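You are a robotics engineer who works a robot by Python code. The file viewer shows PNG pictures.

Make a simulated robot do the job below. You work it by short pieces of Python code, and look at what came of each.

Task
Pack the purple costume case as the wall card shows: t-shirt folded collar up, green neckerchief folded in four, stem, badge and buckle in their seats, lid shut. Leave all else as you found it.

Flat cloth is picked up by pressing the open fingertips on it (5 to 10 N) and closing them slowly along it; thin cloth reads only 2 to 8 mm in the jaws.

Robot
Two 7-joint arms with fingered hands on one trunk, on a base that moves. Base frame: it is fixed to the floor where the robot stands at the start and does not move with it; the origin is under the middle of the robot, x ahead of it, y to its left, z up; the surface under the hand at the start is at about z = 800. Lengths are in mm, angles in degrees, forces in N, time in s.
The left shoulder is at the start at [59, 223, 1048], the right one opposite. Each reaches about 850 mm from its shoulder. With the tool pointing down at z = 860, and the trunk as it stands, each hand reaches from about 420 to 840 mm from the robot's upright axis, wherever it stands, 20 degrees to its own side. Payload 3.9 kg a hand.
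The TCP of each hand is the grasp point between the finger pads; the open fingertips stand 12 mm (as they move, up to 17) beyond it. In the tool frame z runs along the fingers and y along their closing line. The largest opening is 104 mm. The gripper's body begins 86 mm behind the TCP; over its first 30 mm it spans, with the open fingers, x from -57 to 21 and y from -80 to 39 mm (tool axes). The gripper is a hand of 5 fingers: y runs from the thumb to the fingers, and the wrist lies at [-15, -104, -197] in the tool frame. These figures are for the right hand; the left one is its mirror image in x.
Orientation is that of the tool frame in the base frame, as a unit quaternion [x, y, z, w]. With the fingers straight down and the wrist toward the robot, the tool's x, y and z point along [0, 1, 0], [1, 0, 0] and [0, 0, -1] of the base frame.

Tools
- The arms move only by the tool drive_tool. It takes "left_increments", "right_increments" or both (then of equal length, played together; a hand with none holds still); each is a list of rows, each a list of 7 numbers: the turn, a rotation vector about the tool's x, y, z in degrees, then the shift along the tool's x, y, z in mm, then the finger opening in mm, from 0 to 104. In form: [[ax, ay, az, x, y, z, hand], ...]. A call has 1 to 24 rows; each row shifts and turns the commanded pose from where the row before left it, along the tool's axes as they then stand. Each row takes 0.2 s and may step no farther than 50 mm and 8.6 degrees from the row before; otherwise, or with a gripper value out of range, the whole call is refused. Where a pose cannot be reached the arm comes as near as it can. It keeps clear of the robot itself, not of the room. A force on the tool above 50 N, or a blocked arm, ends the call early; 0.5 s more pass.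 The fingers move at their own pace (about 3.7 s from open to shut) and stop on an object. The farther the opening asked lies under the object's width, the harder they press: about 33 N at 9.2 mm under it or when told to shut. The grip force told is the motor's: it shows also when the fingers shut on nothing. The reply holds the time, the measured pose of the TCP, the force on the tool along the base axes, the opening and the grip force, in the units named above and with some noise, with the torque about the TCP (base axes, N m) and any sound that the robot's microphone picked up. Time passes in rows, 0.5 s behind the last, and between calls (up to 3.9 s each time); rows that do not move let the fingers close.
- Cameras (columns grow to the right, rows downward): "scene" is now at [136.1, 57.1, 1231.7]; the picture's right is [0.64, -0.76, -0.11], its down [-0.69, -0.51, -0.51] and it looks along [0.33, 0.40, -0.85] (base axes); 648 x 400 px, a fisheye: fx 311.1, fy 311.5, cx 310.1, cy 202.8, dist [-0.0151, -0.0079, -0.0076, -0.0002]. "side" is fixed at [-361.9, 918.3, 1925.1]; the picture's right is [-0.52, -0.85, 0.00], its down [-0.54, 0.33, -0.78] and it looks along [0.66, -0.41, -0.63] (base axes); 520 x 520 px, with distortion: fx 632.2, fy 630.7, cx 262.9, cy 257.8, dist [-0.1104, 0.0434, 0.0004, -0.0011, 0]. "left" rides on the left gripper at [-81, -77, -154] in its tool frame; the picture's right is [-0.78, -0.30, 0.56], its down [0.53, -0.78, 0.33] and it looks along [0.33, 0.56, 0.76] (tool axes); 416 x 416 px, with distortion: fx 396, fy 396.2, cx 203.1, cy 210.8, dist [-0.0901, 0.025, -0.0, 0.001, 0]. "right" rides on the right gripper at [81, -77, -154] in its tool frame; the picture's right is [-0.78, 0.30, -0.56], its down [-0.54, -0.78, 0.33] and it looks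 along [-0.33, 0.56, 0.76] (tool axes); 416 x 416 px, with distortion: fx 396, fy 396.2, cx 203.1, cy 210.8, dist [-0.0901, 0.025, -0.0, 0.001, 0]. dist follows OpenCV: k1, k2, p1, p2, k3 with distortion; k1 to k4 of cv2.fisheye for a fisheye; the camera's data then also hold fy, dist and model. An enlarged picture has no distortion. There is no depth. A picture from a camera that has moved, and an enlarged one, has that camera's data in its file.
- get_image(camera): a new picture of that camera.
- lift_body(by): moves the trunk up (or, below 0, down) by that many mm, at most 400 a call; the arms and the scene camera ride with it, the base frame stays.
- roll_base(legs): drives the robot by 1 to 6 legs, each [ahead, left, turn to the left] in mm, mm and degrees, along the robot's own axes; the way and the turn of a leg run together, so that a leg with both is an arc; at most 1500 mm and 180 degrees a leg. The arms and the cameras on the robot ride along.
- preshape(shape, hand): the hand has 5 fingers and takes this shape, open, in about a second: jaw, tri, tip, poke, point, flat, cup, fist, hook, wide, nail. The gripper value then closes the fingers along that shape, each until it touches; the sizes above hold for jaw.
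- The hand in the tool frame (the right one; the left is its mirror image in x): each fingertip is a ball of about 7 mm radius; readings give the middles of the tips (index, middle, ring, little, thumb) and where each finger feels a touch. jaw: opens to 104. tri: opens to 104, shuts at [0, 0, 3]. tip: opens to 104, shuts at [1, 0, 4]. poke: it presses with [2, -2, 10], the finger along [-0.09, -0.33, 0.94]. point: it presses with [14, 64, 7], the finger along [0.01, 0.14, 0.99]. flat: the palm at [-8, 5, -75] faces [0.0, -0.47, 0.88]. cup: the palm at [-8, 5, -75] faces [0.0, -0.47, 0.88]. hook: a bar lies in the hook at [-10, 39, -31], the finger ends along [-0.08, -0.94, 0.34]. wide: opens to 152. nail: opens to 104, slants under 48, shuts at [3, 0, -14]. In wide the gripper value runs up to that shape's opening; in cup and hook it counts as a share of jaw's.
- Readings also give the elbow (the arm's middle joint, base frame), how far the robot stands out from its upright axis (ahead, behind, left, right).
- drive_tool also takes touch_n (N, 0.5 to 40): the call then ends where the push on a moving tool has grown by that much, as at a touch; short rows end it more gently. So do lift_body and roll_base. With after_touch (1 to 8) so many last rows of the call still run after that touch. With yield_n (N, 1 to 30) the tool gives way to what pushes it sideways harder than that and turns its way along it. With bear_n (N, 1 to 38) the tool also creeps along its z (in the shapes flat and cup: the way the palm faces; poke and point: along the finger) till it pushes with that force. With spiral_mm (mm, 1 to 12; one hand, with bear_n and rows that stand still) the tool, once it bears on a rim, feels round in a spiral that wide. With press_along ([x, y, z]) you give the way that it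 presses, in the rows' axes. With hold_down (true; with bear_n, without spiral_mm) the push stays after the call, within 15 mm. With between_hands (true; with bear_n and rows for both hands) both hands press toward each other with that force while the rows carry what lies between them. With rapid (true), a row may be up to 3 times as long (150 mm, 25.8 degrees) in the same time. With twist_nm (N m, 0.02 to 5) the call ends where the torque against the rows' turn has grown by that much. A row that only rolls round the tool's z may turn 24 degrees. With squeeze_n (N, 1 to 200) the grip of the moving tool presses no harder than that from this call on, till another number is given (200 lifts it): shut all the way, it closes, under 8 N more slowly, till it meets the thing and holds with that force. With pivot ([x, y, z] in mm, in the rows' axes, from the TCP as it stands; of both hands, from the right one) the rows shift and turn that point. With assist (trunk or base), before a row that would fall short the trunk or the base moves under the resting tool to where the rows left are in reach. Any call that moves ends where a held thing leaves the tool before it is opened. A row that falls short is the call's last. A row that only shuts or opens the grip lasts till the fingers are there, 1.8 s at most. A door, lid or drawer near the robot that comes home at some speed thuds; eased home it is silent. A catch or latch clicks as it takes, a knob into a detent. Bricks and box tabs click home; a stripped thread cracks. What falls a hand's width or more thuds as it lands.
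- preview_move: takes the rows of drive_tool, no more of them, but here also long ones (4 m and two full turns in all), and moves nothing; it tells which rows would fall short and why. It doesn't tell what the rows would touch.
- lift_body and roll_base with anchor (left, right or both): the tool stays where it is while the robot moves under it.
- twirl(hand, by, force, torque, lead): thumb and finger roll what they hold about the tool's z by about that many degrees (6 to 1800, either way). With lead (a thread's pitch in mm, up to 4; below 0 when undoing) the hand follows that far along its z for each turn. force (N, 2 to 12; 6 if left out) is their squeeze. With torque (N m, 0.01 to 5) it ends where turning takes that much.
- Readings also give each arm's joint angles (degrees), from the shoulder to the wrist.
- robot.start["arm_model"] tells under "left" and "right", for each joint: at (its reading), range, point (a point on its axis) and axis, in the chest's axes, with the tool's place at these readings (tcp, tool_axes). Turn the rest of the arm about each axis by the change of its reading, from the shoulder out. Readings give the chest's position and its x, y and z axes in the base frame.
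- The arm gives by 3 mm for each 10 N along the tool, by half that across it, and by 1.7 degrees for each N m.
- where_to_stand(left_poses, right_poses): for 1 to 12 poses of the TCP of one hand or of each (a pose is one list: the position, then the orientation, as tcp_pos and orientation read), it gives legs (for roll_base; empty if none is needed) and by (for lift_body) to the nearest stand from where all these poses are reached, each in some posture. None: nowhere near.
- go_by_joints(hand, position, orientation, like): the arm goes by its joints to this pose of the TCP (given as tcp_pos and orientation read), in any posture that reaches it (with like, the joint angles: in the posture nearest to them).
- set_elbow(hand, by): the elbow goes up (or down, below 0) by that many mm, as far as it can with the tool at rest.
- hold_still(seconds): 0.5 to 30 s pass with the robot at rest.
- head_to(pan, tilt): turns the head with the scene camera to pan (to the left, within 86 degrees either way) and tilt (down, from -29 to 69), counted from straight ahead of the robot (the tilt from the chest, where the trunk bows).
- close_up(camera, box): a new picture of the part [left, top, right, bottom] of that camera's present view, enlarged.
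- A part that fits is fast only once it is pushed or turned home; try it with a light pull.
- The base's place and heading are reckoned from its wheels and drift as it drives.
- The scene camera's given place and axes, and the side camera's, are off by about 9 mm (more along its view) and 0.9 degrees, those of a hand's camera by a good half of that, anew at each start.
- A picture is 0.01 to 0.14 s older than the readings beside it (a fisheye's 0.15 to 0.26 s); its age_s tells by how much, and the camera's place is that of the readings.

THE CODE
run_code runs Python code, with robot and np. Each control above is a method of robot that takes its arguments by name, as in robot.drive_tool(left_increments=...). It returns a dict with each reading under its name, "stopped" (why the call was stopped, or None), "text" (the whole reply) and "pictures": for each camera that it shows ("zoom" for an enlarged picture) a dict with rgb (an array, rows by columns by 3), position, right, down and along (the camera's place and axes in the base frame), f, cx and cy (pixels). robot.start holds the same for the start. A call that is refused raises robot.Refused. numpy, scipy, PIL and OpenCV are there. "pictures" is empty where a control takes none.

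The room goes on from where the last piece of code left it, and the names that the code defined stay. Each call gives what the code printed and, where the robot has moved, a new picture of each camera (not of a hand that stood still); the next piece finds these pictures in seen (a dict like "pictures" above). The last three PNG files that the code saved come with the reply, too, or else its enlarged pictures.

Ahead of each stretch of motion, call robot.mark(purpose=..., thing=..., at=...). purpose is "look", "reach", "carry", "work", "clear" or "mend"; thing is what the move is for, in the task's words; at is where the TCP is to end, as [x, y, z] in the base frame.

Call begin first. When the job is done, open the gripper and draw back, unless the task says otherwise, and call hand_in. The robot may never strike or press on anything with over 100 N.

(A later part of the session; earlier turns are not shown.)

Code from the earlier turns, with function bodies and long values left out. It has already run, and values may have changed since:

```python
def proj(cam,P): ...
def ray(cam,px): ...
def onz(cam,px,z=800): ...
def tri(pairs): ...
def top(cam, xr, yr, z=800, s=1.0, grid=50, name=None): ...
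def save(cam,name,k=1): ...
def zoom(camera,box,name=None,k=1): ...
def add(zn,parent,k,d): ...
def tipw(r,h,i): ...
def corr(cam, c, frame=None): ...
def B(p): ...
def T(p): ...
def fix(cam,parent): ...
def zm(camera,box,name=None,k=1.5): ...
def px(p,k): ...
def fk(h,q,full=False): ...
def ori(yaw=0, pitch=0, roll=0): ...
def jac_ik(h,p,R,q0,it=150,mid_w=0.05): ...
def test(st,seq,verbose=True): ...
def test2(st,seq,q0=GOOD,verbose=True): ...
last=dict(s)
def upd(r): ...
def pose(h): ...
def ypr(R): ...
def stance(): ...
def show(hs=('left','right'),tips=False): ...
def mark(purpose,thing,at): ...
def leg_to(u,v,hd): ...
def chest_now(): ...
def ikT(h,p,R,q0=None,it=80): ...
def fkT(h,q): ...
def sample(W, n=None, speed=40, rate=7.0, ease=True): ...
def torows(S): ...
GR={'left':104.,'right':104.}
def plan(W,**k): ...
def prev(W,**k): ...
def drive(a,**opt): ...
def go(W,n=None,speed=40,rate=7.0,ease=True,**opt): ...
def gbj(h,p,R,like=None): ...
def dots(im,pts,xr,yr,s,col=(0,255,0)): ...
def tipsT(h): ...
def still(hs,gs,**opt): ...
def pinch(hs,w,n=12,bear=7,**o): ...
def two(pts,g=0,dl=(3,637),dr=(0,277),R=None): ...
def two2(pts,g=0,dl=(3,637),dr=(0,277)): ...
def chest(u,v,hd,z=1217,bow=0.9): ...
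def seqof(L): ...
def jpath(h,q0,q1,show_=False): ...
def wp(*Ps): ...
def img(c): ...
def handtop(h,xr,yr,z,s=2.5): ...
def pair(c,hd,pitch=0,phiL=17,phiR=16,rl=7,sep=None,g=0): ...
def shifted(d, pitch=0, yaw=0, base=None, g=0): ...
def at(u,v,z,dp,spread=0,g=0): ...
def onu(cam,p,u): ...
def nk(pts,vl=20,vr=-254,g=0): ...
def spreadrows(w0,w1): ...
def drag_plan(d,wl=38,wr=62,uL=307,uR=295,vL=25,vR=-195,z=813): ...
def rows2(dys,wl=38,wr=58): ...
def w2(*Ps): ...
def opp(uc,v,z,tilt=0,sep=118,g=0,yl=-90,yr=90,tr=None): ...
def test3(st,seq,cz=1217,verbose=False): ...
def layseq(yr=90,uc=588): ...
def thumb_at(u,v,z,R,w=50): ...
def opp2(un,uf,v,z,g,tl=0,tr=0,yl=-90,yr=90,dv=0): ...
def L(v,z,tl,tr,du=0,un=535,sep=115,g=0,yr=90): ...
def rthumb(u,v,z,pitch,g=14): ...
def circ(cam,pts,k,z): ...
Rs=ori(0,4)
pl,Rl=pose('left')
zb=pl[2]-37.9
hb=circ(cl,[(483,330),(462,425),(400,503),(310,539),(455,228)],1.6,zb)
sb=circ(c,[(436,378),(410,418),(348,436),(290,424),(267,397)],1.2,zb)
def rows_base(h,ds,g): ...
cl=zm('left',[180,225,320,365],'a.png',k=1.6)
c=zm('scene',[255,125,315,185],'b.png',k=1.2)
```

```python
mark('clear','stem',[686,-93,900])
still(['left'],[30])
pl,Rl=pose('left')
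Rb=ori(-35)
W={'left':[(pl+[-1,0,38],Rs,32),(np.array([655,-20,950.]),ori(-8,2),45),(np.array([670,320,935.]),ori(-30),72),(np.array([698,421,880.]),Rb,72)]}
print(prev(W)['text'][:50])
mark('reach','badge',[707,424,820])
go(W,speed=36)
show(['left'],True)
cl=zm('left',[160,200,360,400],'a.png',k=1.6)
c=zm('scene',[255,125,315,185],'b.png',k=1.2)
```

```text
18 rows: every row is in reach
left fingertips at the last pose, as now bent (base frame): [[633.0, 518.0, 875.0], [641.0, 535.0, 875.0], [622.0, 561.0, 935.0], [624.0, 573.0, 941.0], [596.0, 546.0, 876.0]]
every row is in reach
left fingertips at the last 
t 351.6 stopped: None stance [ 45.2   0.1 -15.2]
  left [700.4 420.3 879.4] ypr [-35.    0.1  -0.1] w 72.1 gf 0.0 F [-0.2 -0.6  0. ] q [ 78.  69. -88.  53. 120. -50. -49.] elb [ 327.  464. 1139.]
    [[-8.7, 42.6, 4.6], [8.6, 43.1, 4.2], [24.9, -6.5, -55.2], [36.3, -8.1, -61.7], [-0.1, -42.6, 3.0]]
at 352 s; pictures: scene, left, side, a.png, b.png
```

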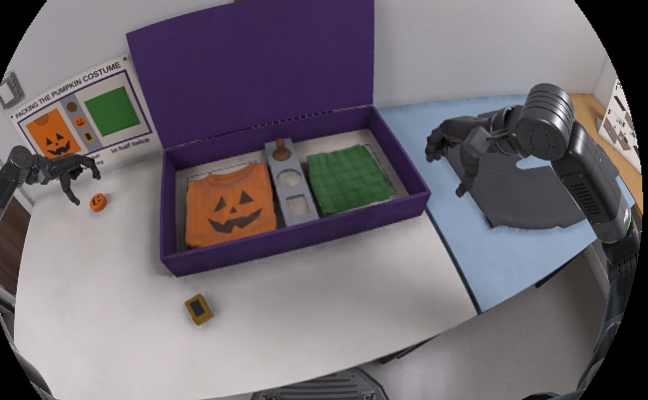

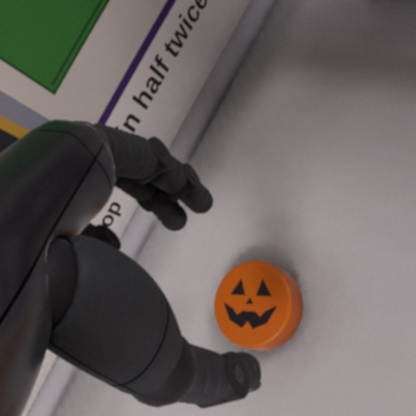

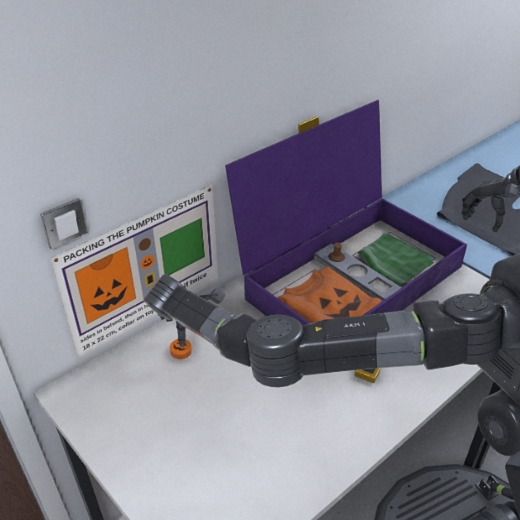

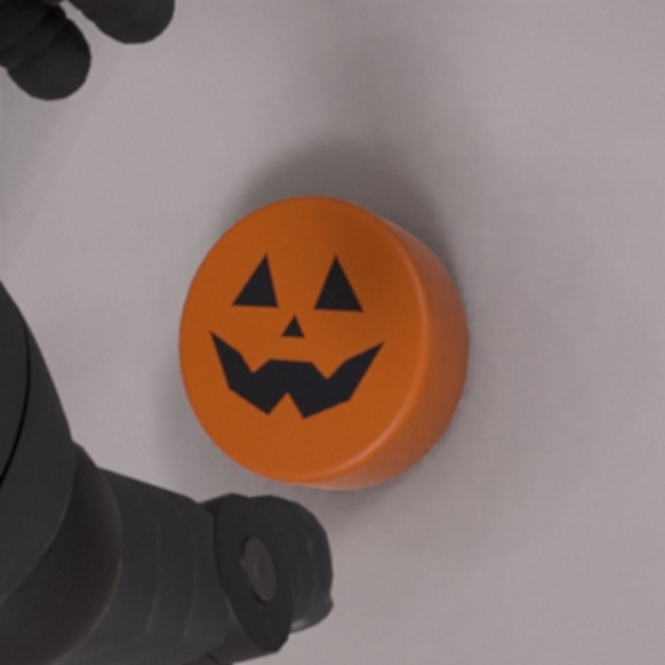

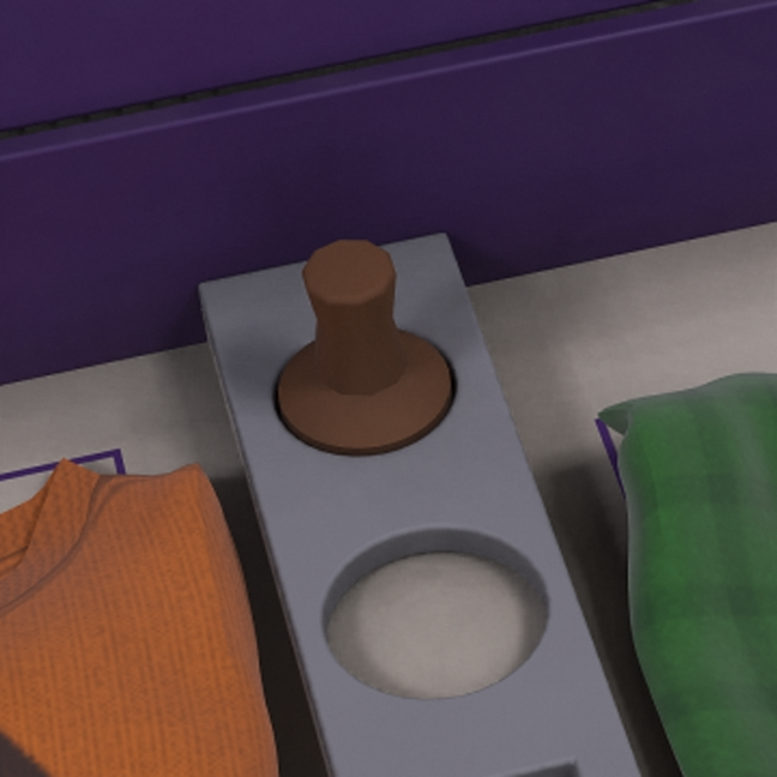

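```python
cb,db=circ(cl,[(469,340),(450,420),(405,473),(345,490),(455,285)],1.6,802); print('bottom',cb,db)
for z in (819,821,823): print(z,circ(cl,[(179,345),(205,258),(250,211),(312,195),(205,432),(260,477),(425,335),(395,425)],1.6,z))
ct,dt=circ(cl,[(179,345),(205,258),(250,211),(312,195),(205,432),(260,477),(425,335),(395,425)],1.6,820.5)
d=onz(cl,px((210,331),1.6),821)-onz(cl,px((385,342),1.6),821); face=np.degrees(np.arctan2(d[1],d[0]))-90; print('face up dir',face)
tgt=np.array([(ct[0]+cb[0])/2,(ct[1]+cb[1])/2,818.5]); print(tgt)
mark('reach','badge',tgt)
go({'left':[(tgt+[-1,0,22],Rb,72),(tgt,Rb,68)]},speed=16)
show(['left'],True)
cl=zm('left',[130,170,330,370],'a.png',k=1.4)
```

```text
bottom [707.5 424.7] 52.2
819 (array([708. , 424.8]), np.float64(50.9))
821 (array([706.9, 424.6]), np.float64(50.4))
823 (array([705.8, 424.4]), np.float64(49.9))
face up dir -64.4403092779699
[707.4 424.7 818.5]
t 353.2 stopped: None stance [ 45.2   0.1 -15.2]
  left [707.8 424.8 818.4] ypr [-35.    0.2  -0.1] w 69.0 gf 0.1 F [-0.1 -1.1  0.1] q [ 69.  63. -83.  42. 127. -48. -59.] elb [ 345.  442. 1107.]
    [[-9.2, 41.4, 3.8], [9.1, 41.3, 4.4], [24.7, -7.0, -55.3], [36.3, -8.1, -61.7], [-0.1, -42.0, 3.7]]
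at 353 s; pictures: scene, left, side, a.png
```

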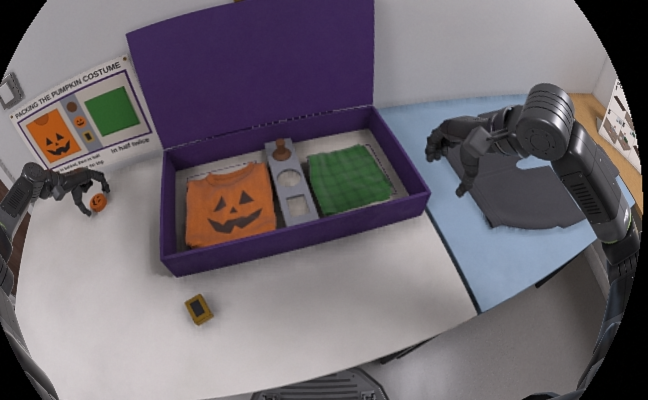

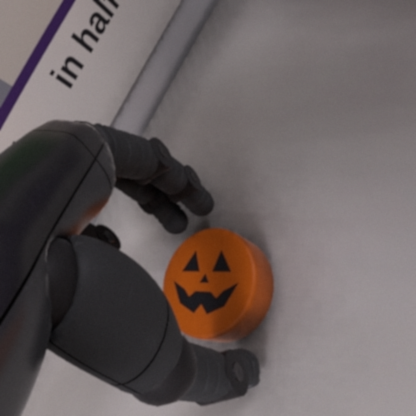

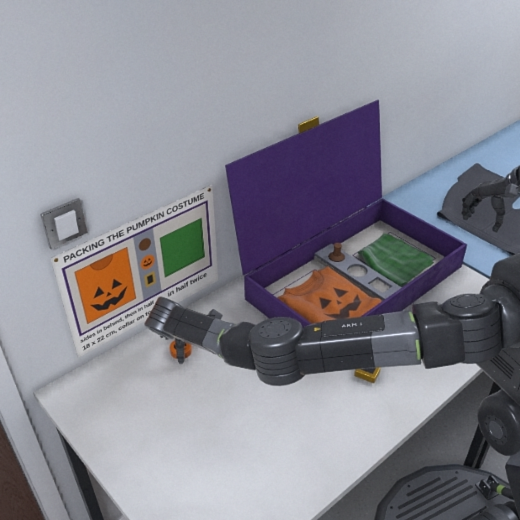

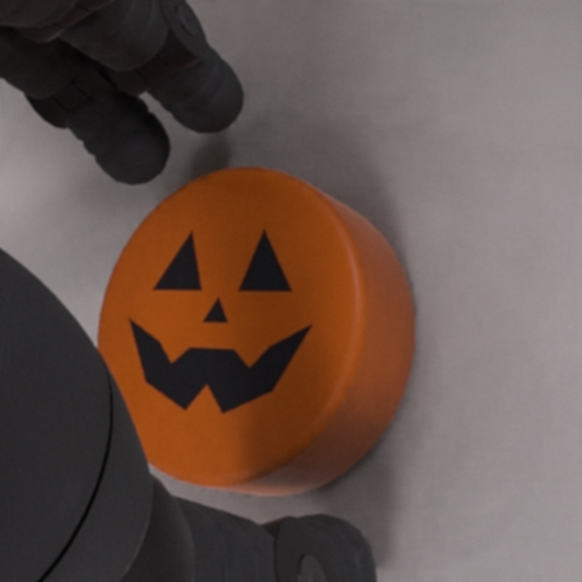

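```python
mark('work','badge',tgt)
still(['left'],[0],squeeze_n=5)
show(['left'],True); print([l for l in last['text'].split('\n') if 'touch' in l])
cl=zm('left',[130,170,330,370],'a.png',k=1.4)
```

```text
t 355.0 stopped: None stance [ 45.2   0.1 -15.2]
  left [707.2 425.2 818.1] ypr [-35.    0.1  -0.1] w 43.9 gf 5.4 F [-0.3 -0.8  0.2] q [ 69.  63. -83.  42. 127. -48. -59.] elb [ 345.  443. 1107.]
    [[-8.8, 27.3, 4.6], [9.1, 28.0, 4.8], [24.7, -6.8, -60.2], [36.2, -8.1, -65.8], [0.3, -32.0, 3.1]]
['left_touch: [[-6.3, 22.4, 4.4], [7.2, 23.1, 4.3], -, -, [0.0, -27.0, 3.0]]']
at 355 s; pictures: scene, left, side, a.png
```

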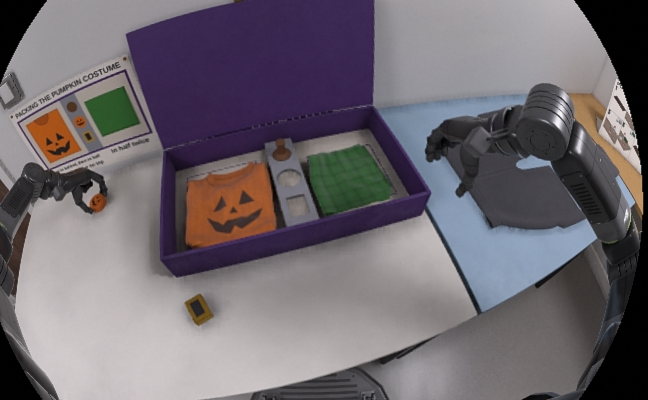

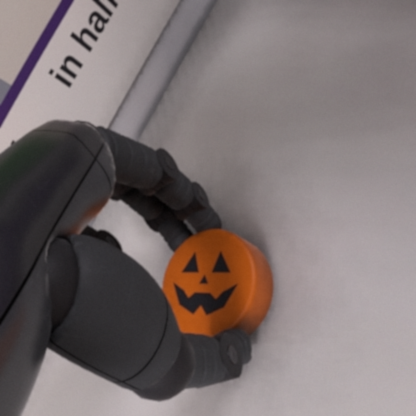

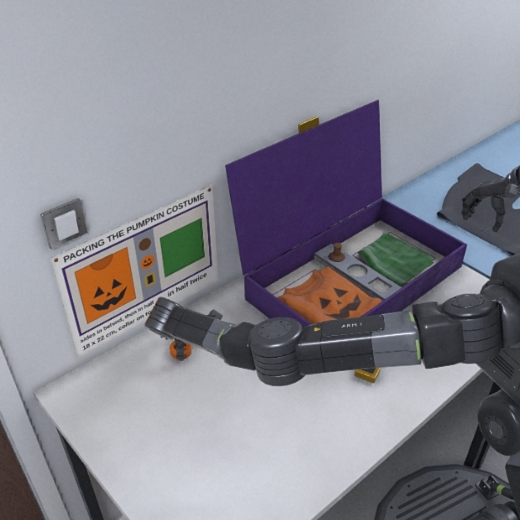

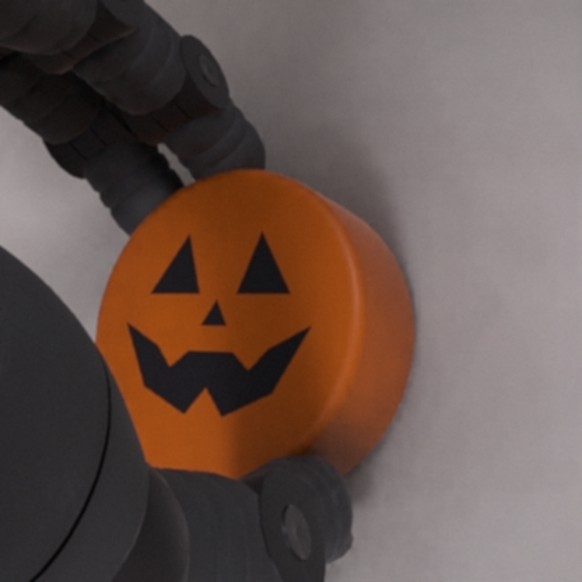

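```python
Rb2=ori(29)
W={'left':[(np.array([706,424,850.]),Rb,0),(np.array([675,330,935.]),ori(-25),0),(np.array([615,60,935.]),ori(14),0),(np.array([603,-78,880.]),Rb2,0)]}
print(prev({'left':W['left']+[(np.array([610,-93,838.]),Rb2,0)]})['text'][:300])
```

```text
19 rows: every row is in reach
left fingertips at the last pose, as now bent (base frame): [[641.0, 24.0, 833.0], [631.0, 39.0, 833.0], [593.0, 29.0, 897.0], [586.0, 37.0, 903.0], [589.0, -6.0, 834.0]]
every row is in reach
left fingertips at the last pose, as now bent (base frame): [[641.0, 24.0, 833.0], [631.0, 39.0, 833.0], [593.0, 29.0, 897.0], [586.0, 37.0, 903.0], [589.0, -6.0, 834.0]]
at 355 s; pictures: scene, side
```

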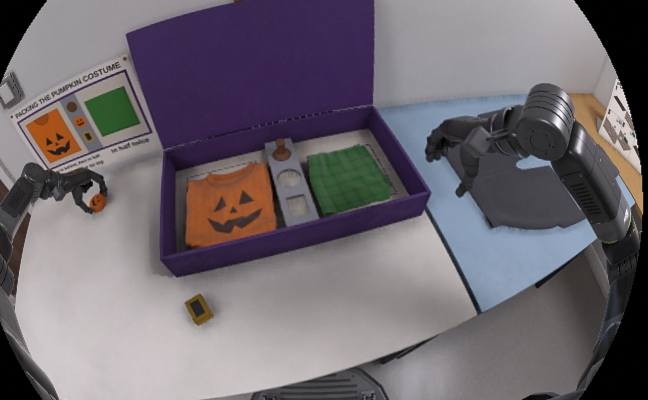

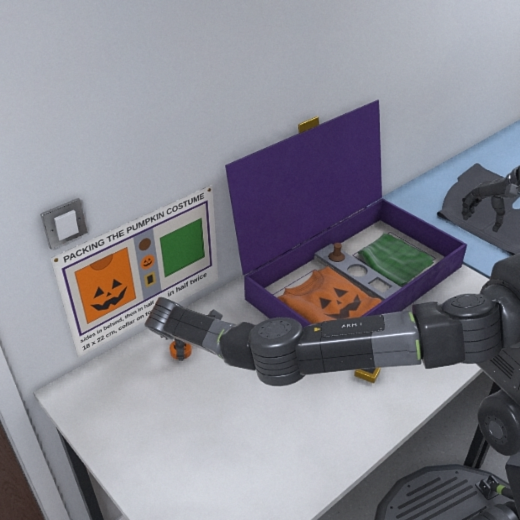

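```python
mark('carry','badge',[611,-92.5,839])
W['left'][-1]=(np.array([609,-86,885.]),Rb2,0); W['left'].append((np.array([611,-92.5,856.]),Rb2,0))
go(W,speed=32)
show(['left'],True)
cl=zm('left',[150,205,320,375],'a.png',k=1.6)
c=zm('scene',[260,145,325,205],'b.png',k=1.2)
```

```text
t 360.9 stopped: None stance [ 45.2   0.1 -15.2]
  left [609.4 -92.2 855.1] ypr [28.7 -0.   0.1] w 43.9 gf 5.0 F [-0.3 -0.6 -0.2] q [ 82.  10. -97.  74.  48. -92. 112.] elb [ 442.  162. 1113.]
    [[-8.8, 27.3, 4.6], [9.1, 28.0, 4.8], [26.0, -5.5, -63.7], [36.6, -5.6, -68.7], [0.9, -32.6, 3.0]]
at 361 s; pictures: scene, left, side, a.png, b.png
```

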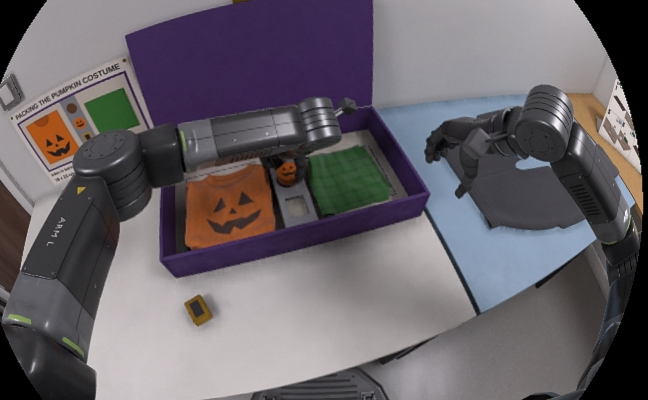

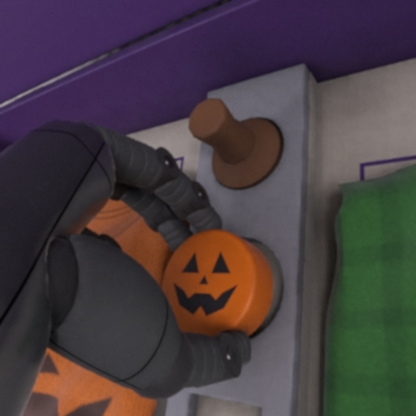

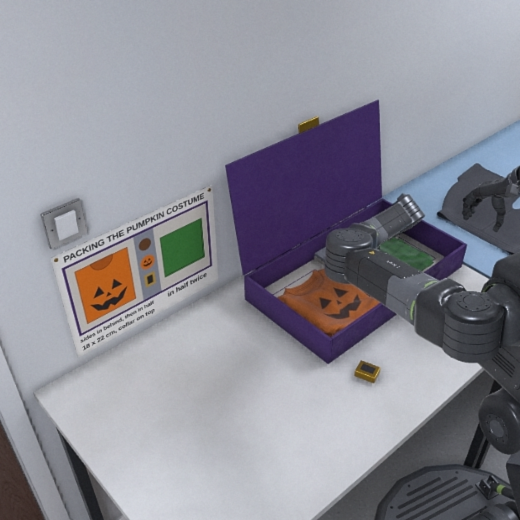

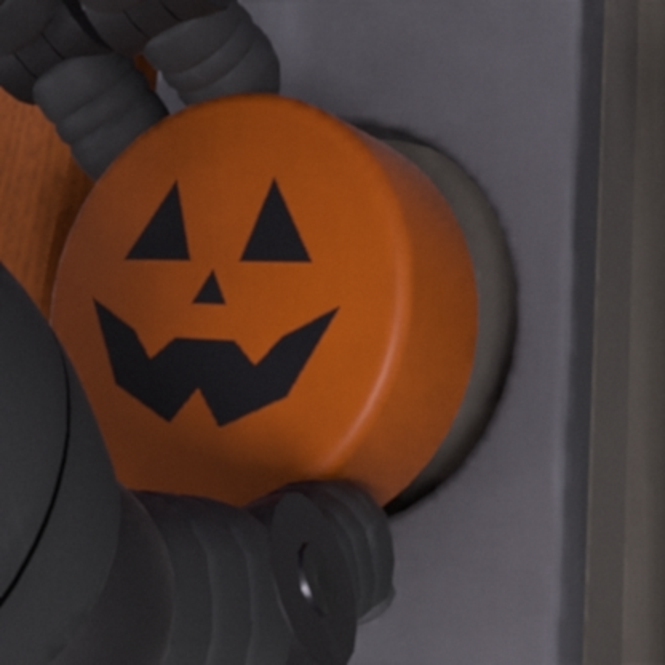

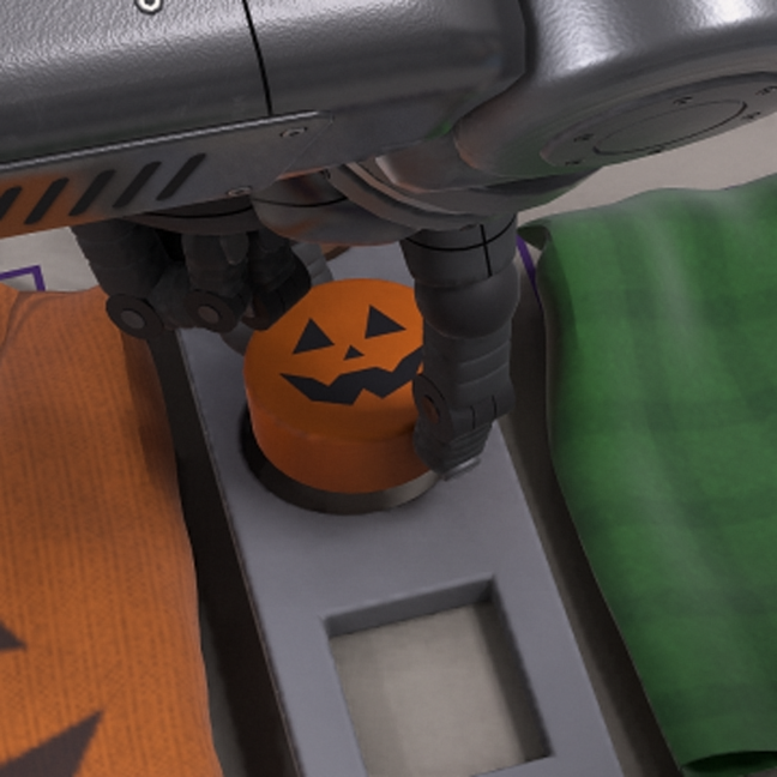

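```python
pl,Rl=pose('left'); zb=pl[2]-17.1
def circr(cam,pts,k,z,r):
    from scipy.optimize import least_squares
    P=np.array([onz(cam,px(p,k),z)[:2] for p in pts]); c0=circ(cam,pts,k,z)[0]
    s=least_squares(lambda c:np.linalg.norm(P-c,axis=1)-r,c0); return np.round(s.x,1),np.round(np.abs(s.fun).max(),1)
print('badge top hand',circr(cl,[(52,310),(92,183),(165,115),(250,93),(410,275),(385,390)],1.6,zb+19.5,25.3))
print('badge bottom hand',circr(cl,[(465,240),(478,310),(462,398),(425,468),(390,502)],1.6,zb+1,25.6),'scene',circr(c,[(258,440),(290,475),(350,493),(410,481)],1.2,zb+1,25.6))
for z in (828,829.5,831):
    print(z,'hand',circr(cl,[(365,120),(440,145),(500,215),(519,305),(500,400),(455,472),(400,513)],1.6,z,27.5),'scene',circr(c,[(240,430),(250,470),(290,502),(350,514),(415,502),(440,485)],1.2,z,27.5))
print('stem',circr(cl,[(281,150)],1.6,833,21.5) if False else '')
```

```text
badge top hand (array([608.5, -93.2]), np.float64(0.6))
badge bottom hand (array([607.9, -92.8]), np.float64(0.2)) scene (array([608.7, -96.4]), np.float64(0.2))
828 hand (array([611.3, -91.3]), np.float64(0.1)) scene (array([613.1, -95.2]), np.float64(0.6))
829.5 hand (array([611. , -91.9]), np.float64(0.1)) scene (array([611.9, -95. ]), np.float64(0.5))
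831 hand (array([610.7, -92.5]), np.float64(0.2)) scene (array([610.7, -94.9]), np.float64(0.5))
stem
at 361 s; pictures: none, as the robot has not moved
```

```python
mark('carry','badge',[612.3,-91.3,840])
drive(rows_base('left',[(2.9,1.0,-2),(0,0,-3),(0,0,-3),(0,0,-3),(0,0,-2),(0,0,-1.5),(0,0,-1)],0),touch_n=2.5)
show(['left'],True)
cl=zm('left',[150,205,320,375],'a.png',k=1.6)
c=zm('scene',[260,145,325,205],'b.png',k=1.2)
```

```text
STOPPED stopped in row 7 (left hand): the force on the tool changed by as much as was asked; the commanded pose now lies on the row's line, as far along as the tool got
t 362.8 stopped: stopped in row 7 (left hand): the force on the tool changed by as much as was asked; the commanded pose now lies on the row's line, as far along as the tool got stance [ 45.2   0.1 -15.2]
  left [611.9 -91.  841.7] ypr [28.7 -0.   0.1] w 44.2 gf 5.0 F [ 0.2 -0.5  0.8] q [ 81.  10. -97.  73.  47. -91. 112.] elb [ 441.  161. 1106.]
    [[-8.8, 27.3, 4.6], [9.1, 28.0, 4.8], [26.0, -5.5, -63.7], [36.6, -5.6, -68.7], [0.0, -33.2, 3.5]]
at 363 s; pictures: scene, left, side, a.png, b.png
```

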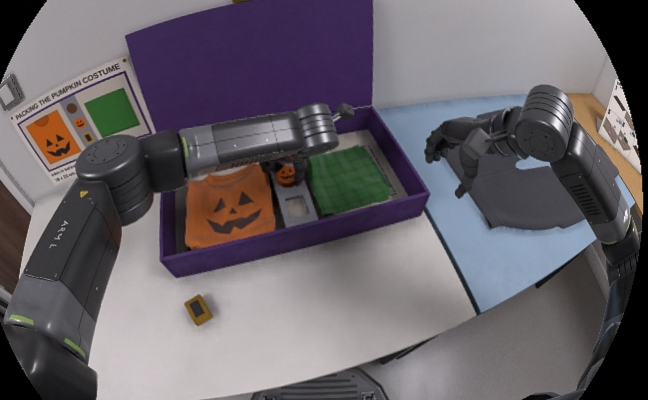

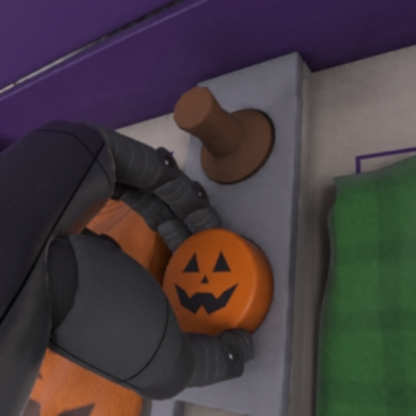

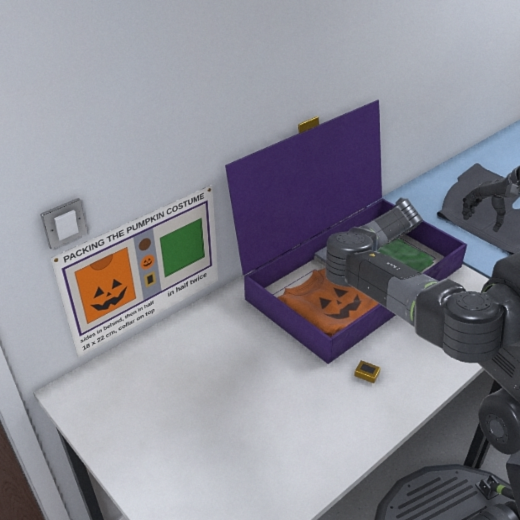

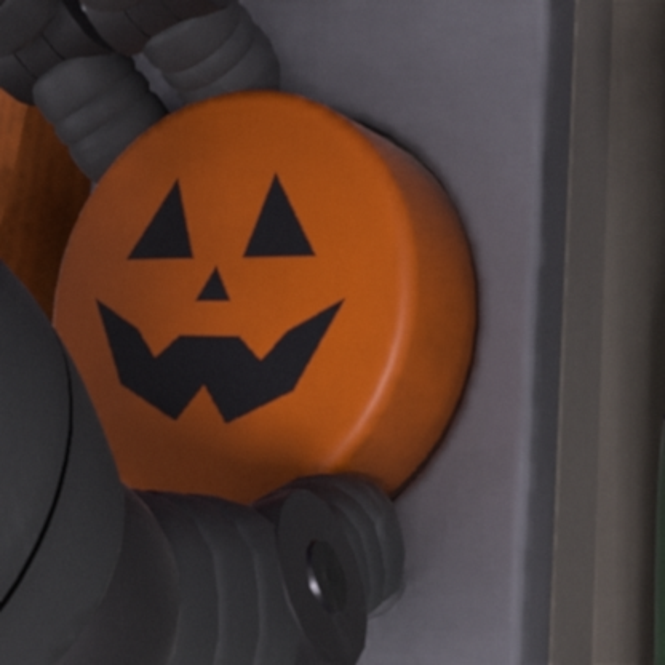

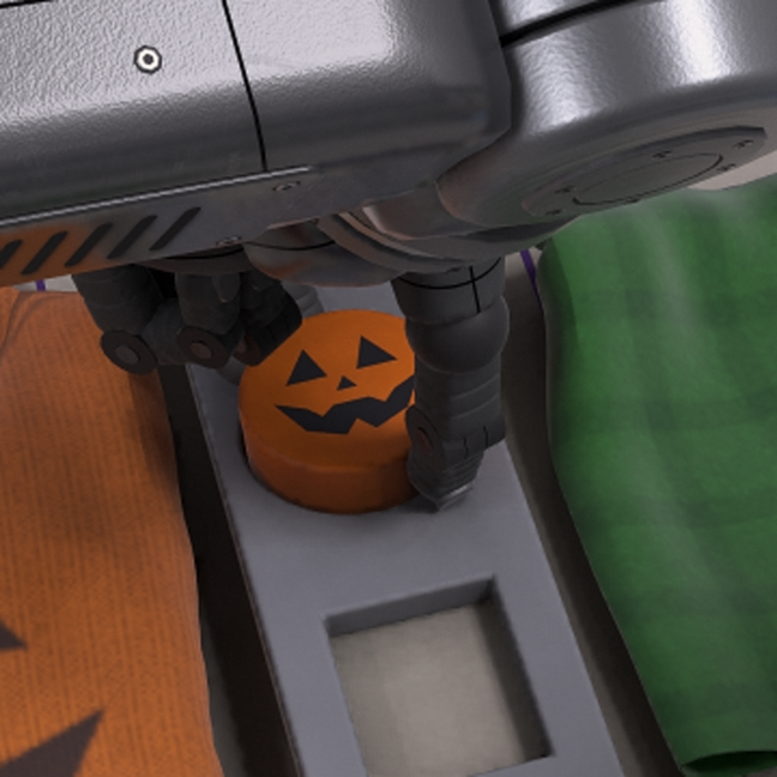

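```python
c1=zm('scene',[170,280,230,340],'a.png',k=1.2)
cs1=zm('side',[340,345,395,400],'b.png',k=1.4)
```

```text
at 363 s; pictures: a.png, b.png
```

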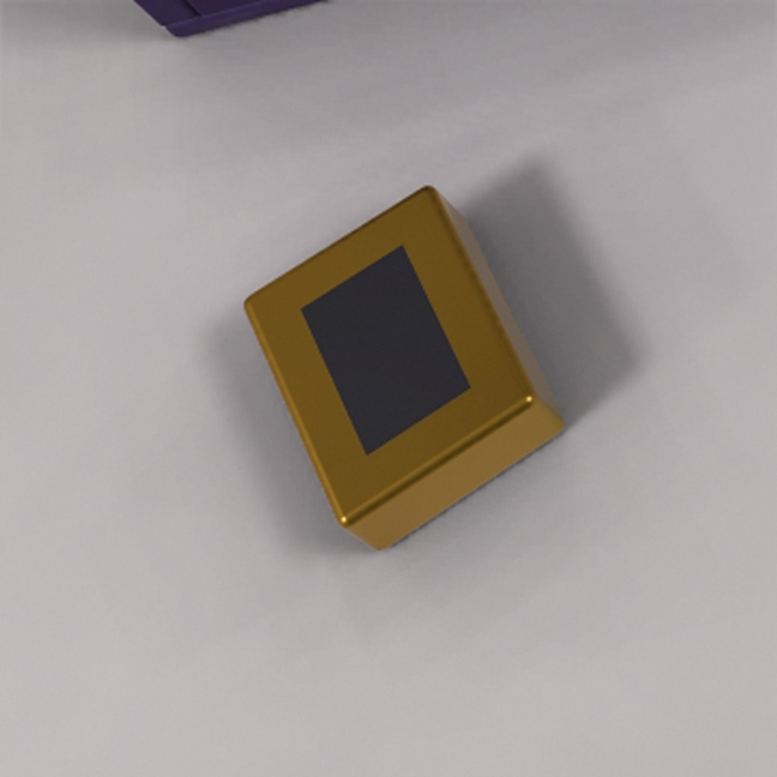

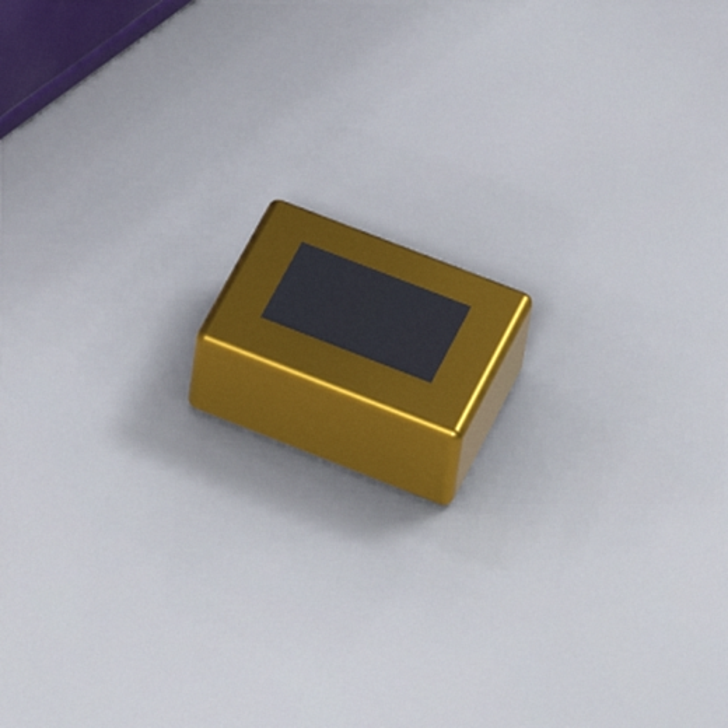

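```python
Ps=[tri([(c1,px(a,1.2)),(cs1,px(b,1.4))])[0] for a,b in [((301,310),(262,318)),((402,246),(302,243)),((470,386),(470,307)),((367,455),(432,383))]]
Ps=np.array(Ps); print(Ps, Ps.mean(0))
d=(Ps[0]+Ps[1]-Ps[2]-Ps[3])/2; ang=np.degrees(np.arctan2(d[1],d[0])); print('long axis',ang)
print([np.round(onz(c1,px(p,1.2),Ps.mean(0)[2]-1),1) for p in [(242,303),(432,183),(534,399),(343,526)]])
bc=Ps.mean(0)
pl,Rl=pose('left')
Rk=ori(ang-90)
W={'left':[(pl+[0,0,30],Rb2,62),(np.array([560,-40,935.]),ori(0),60),(np.array([430,100,930.]),ori(-75),58),(np.array([bc[0]+4,bc[1],880.]),Rk,58)]}
print(prev({'left':W['left']+[(np.array([bc[0],bc[1]+3,818.]),Rk,58)]})['text'][:300])
```

```text
[[374.4 157.7 821.2]
 [381.2 139.2 821.2]
 [351.8 128.3 821.2]
 [344.8 146.7 821.3]] [363.1 143.  821.2]
long axis 20.29393950014017
[array([379.4, 168.6, 820.2]), array([392.4, 133.6, 820.2]), array([347. , 117.6, 820.2]), array([334.4, 151.7, 820.2])]
23 rows: every row is in reach
left fingertips at the last pose, as now bent (base frame): [[337.0, 178.0, 814.0], [353.0, 186.0, 814.0], [351.0, 223.0, 882.0], [360.0, 230.0, 887.0], [314.0, 234.0, 815.0]]
every row is in reach
left fingertips at the last pose, as now bent (base frame): [[337.0, 178.0, 814.0], [353.0, 186.0, 814.0], [351.0, 223.0, 882.0], [360.0, 230.0, 887.0], [314.0, 234.0, 815.0]]
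at 363 s; pictures: scene, side
```

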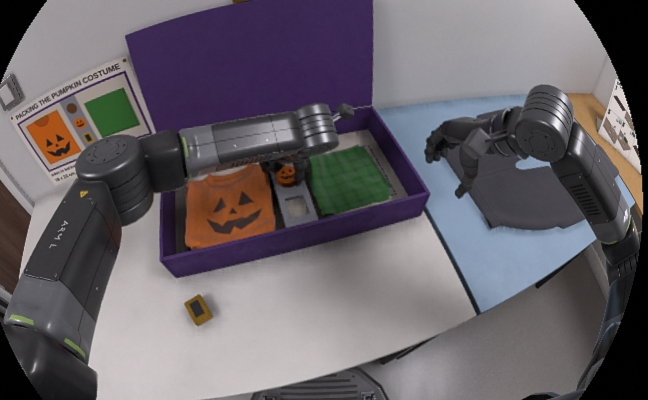

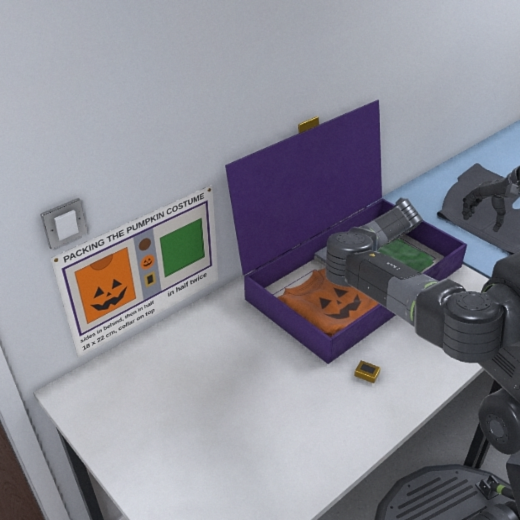

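```python
mark('clear','badge',[612,-91,872])
drive(rows_base('left',[(0,0,0.8)],56)); drive(rows_base('left',[(0,0,0)],60)) if False else None
GR['left']=56
pl,Rl=pose('left')
W['left'][0]=(pl+[0,0,30],Rb2,62)
mark('reach','buckle',[363,146,818])
go(W,speed=36)
show(['left'],True)
cl=zm('left',[160,200,360,400],'a.png',k=1.6)
c=zm('scene',[260,135,335,225],'b.png',k=1.4)
```

```text
t 369.7 stopped: None stance [ 45.2   0.1 -15.2]
  left [367.1 142.1 879.6] ypr [-69.6   0.1  -0.1] w 60.1 gf 0.0 F [-0.3 -0.6  0.2] q [  83.   88. -106.  142.   67.  -38.    4.] elb [ 238.  516. 1162.]
    [[-8.4, 36.7, 4.5], [8.7, 37.0, 4.4], [25.3, -6.7, -55.8], [36.0, -8.0, -62.3], [-0.4, -37.3, 2.2]]
at 370 s; pictures: scene, left, side, a.png, b.png
```

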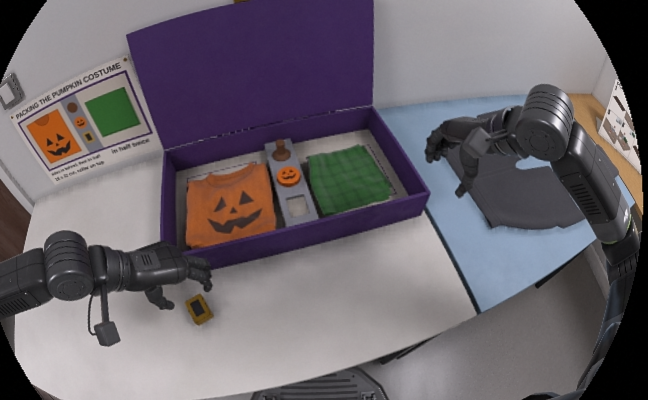

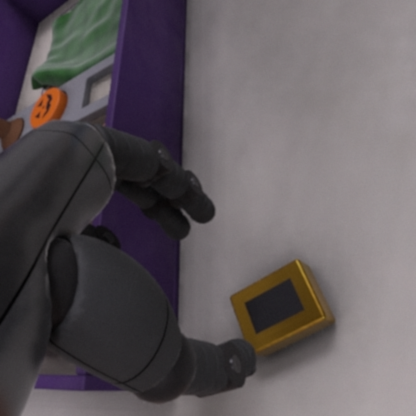

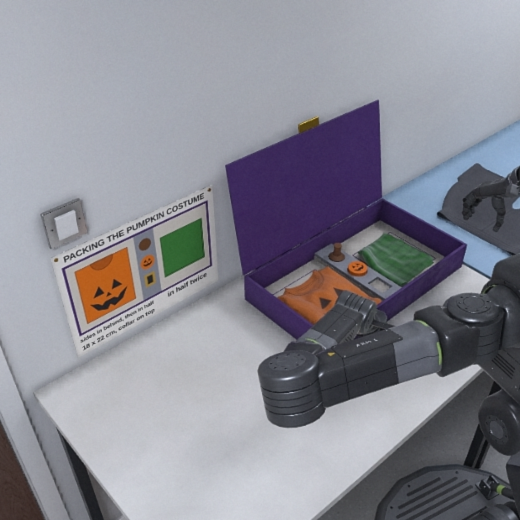

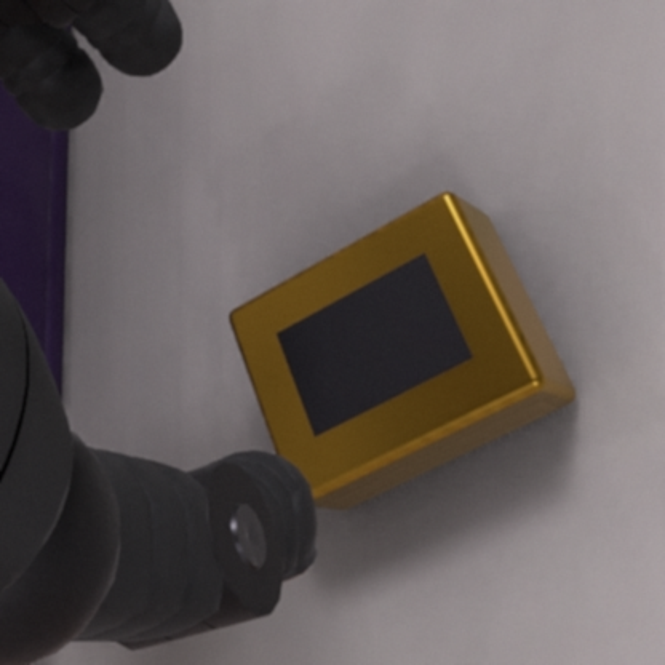

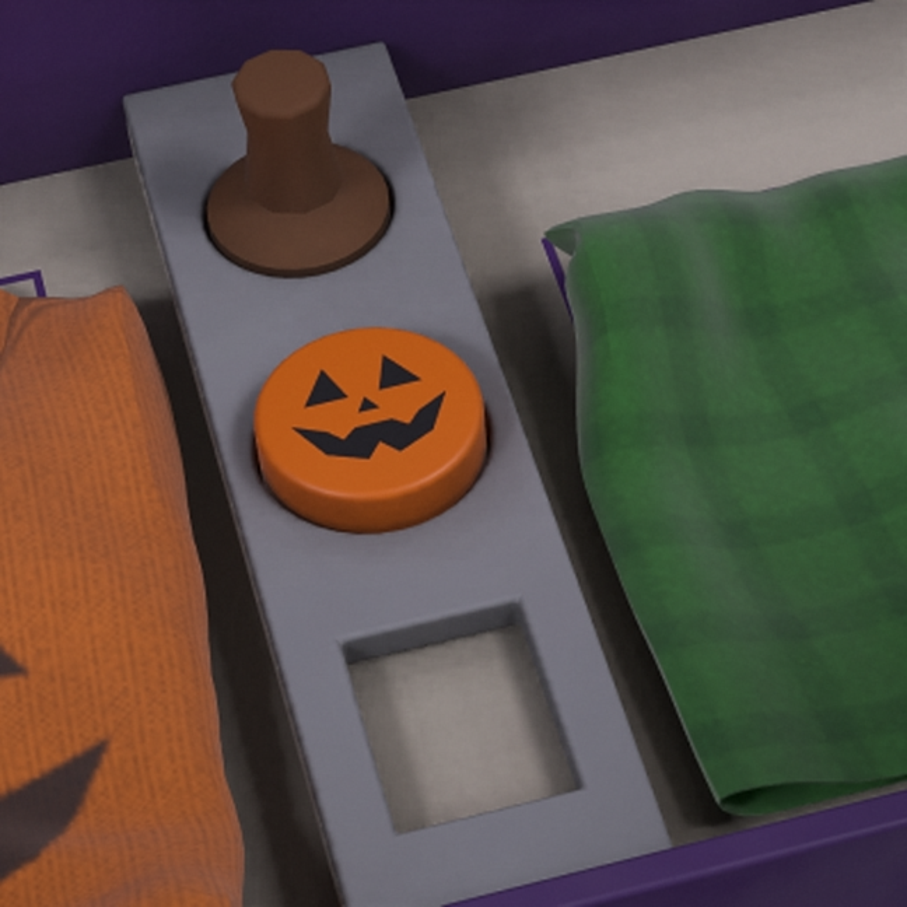

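```python
Pk=np.array([onz(cl,px(p,1.6),821.2) for p in [(314,435),(276,333),(424,254),(472,357)]]); print(Pk,Pk.mean(0))
d=(Pk[0]+Pk[1]-Pk[2]-Pk[3])/2; ang=np.degrees(np.arctan2(d[1],d[0])); print(ang)
Rk=ori(ang-90); tgt=np.r_[Pk.mean(0)[:2],819.]
mark('reach','buckle',tgt)
go({'left':[(tgt+[0,0,22],Rk,58),(tgt,Rk,54)]},speed=16)
show(['left'],True)
cl=zm('left',[130,170,330,370],None,k=1)
pl,Rl=pose('left'); off=Rl.inv().apply(tgt-pl); print('offset in tool',off)
if np.abs(off[:2]).max()<3:
    mark('work','buckle',tgt)
    still(['left'],[0],squeeze_n=6)
    show(['left'],True); print([l for l in last['text'].split('\n') if 'touch' in l])
cl=zm('left',[130,170,330,370],'a.png',k=1.4)
```

```text
[[371.9 159.9 821.2]
 [378.5 141.6 821.2]
 [348.9 131.  821.2]
 [342.1 149.3 821.2]] [360.4 145.4 821.2]
19.64947738130062
t 371.5 stopped: None stance [ 45.2   0.1 -15.2]
  left [360.5 145.9 818.9] ypr [-70.6  -0.2   0.1] w 53.2 gf 0.0 F [-0.1 -0.4  0. ] q [  74.   83. -110.  137.   52.  -30.   10.] elb [ 256.  508. 1149.]
    [[-8.2, 32.7, 4.4], [8.9, 33.8, 4.6], [24.9, -7.0, -55.6], [36.0, -8.0, -62.3], [0.6, -33.6, 3.0]]
offset in tool [-0.3  0.4 -0.1]
t 373.1 stopped: None stance [ 45.2   0.1 -15.2]
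  left [360.7 146.1 819.1] ypr [-70.6  -0.2   0.1] w 34.4 gf 6.0 F [-0.1 -0.3  0.1] q [  74.   84. -110.  137.   52.  -30.    9.] elb [ 256.  508. 1149.]
    [[-7.8, 24.0, 4.2], [8.6, 24.2, 4.2], [24.9, -7.0, -59.9], [35.8, -7.2, -66.1], [0.0, -25.7, 2.6]]
['left_touch: [[-7.8, 18.7, 3.1], [8.9, 19.0, 3.9], -, -, [0.0, -20.1, 3.2]]']
at 373 s; pictures: scene, left, side, a.png
```

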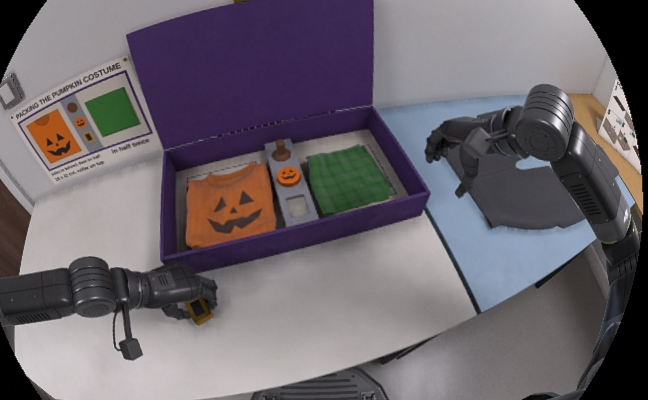

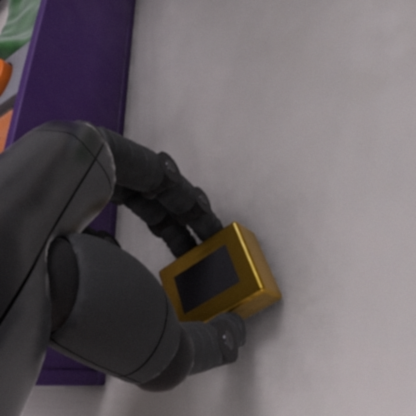

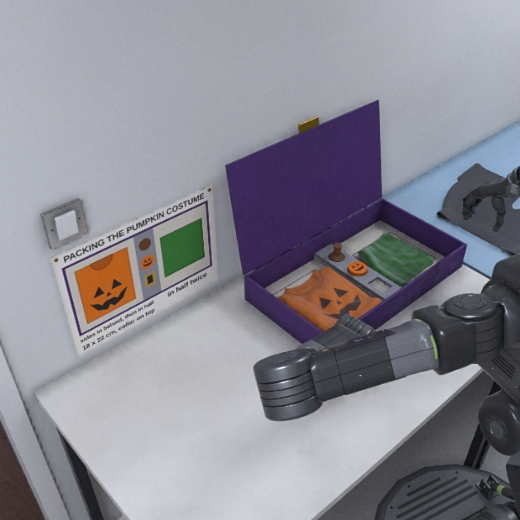

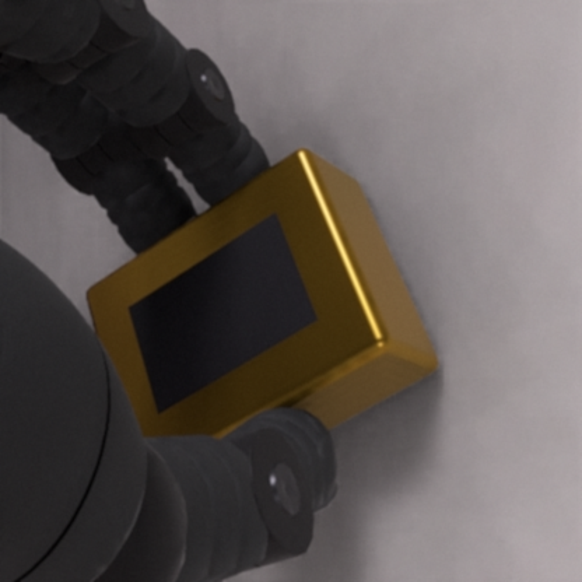

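```python
Rk2=ori(-90)
W={'left':[(np.array([360,140,858.]),Rk,0),(np.array([385,65,925.]),ori(-76),0),(np.array([505,-70,922.]),ori(-88),0),(np.array([529,-90,885.]),Rk2,0),(np.array([531.3,-92.5,858.]),Rk2,0)]}
t_=prev(W)['text']; print(t_[:200])
if 'every row is in reach' in t_[:40]:
    mark('carry','buckle',[531.3,-92.5,840])
    go(W,speed=28)
    show(['left'],True)
    cl=zm('left',[150,195,330,375],'a.png',k=1.6)
    c=zm('scene',[265,170,330,230],'b.png',k=1.2)
```

```text
13 rows: every row is in reach
left fingertips at the last pose, as now bent (base frame): [[535.0, -23.0, 855.0], [552.0, -20.0, 855.0], [562.0, 13.0, 919.0], [573.0, 15.0, 925.0], [535.0, 26.0, 856.0]]
every row is in reach
left fingertips at the last pose, as now bent (base frame): [[535.0, -23.0, 855.0], [552.0, -20.0, 855.0], [562.0, 13.0, 919.0], [573.0, 15.0, 925.0], [535.0, 26.0, 856.0]]
t 377.6 stopped: None stance [ 45.2   0.1 -15.2]
  left [532.1 -92.2 858.9] ypr [-90.    0.    0.2] w 34.4 gf 5.7 F [-0.3 -0.4  0. ] q [ 83.  32. -97.  88.  98. -43. -26.] elb [ 438.  288. 1125.]
    [[-8.0, 22.5, 4.2], [8.1, 22.9, 4.5], [25.3, -4.4, -66.0], [37.3, -5.7, -70.2], [0.4, -25.3, 3.0]]
at 378 s; pictures: scene, left, side, a.png, b.png
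```

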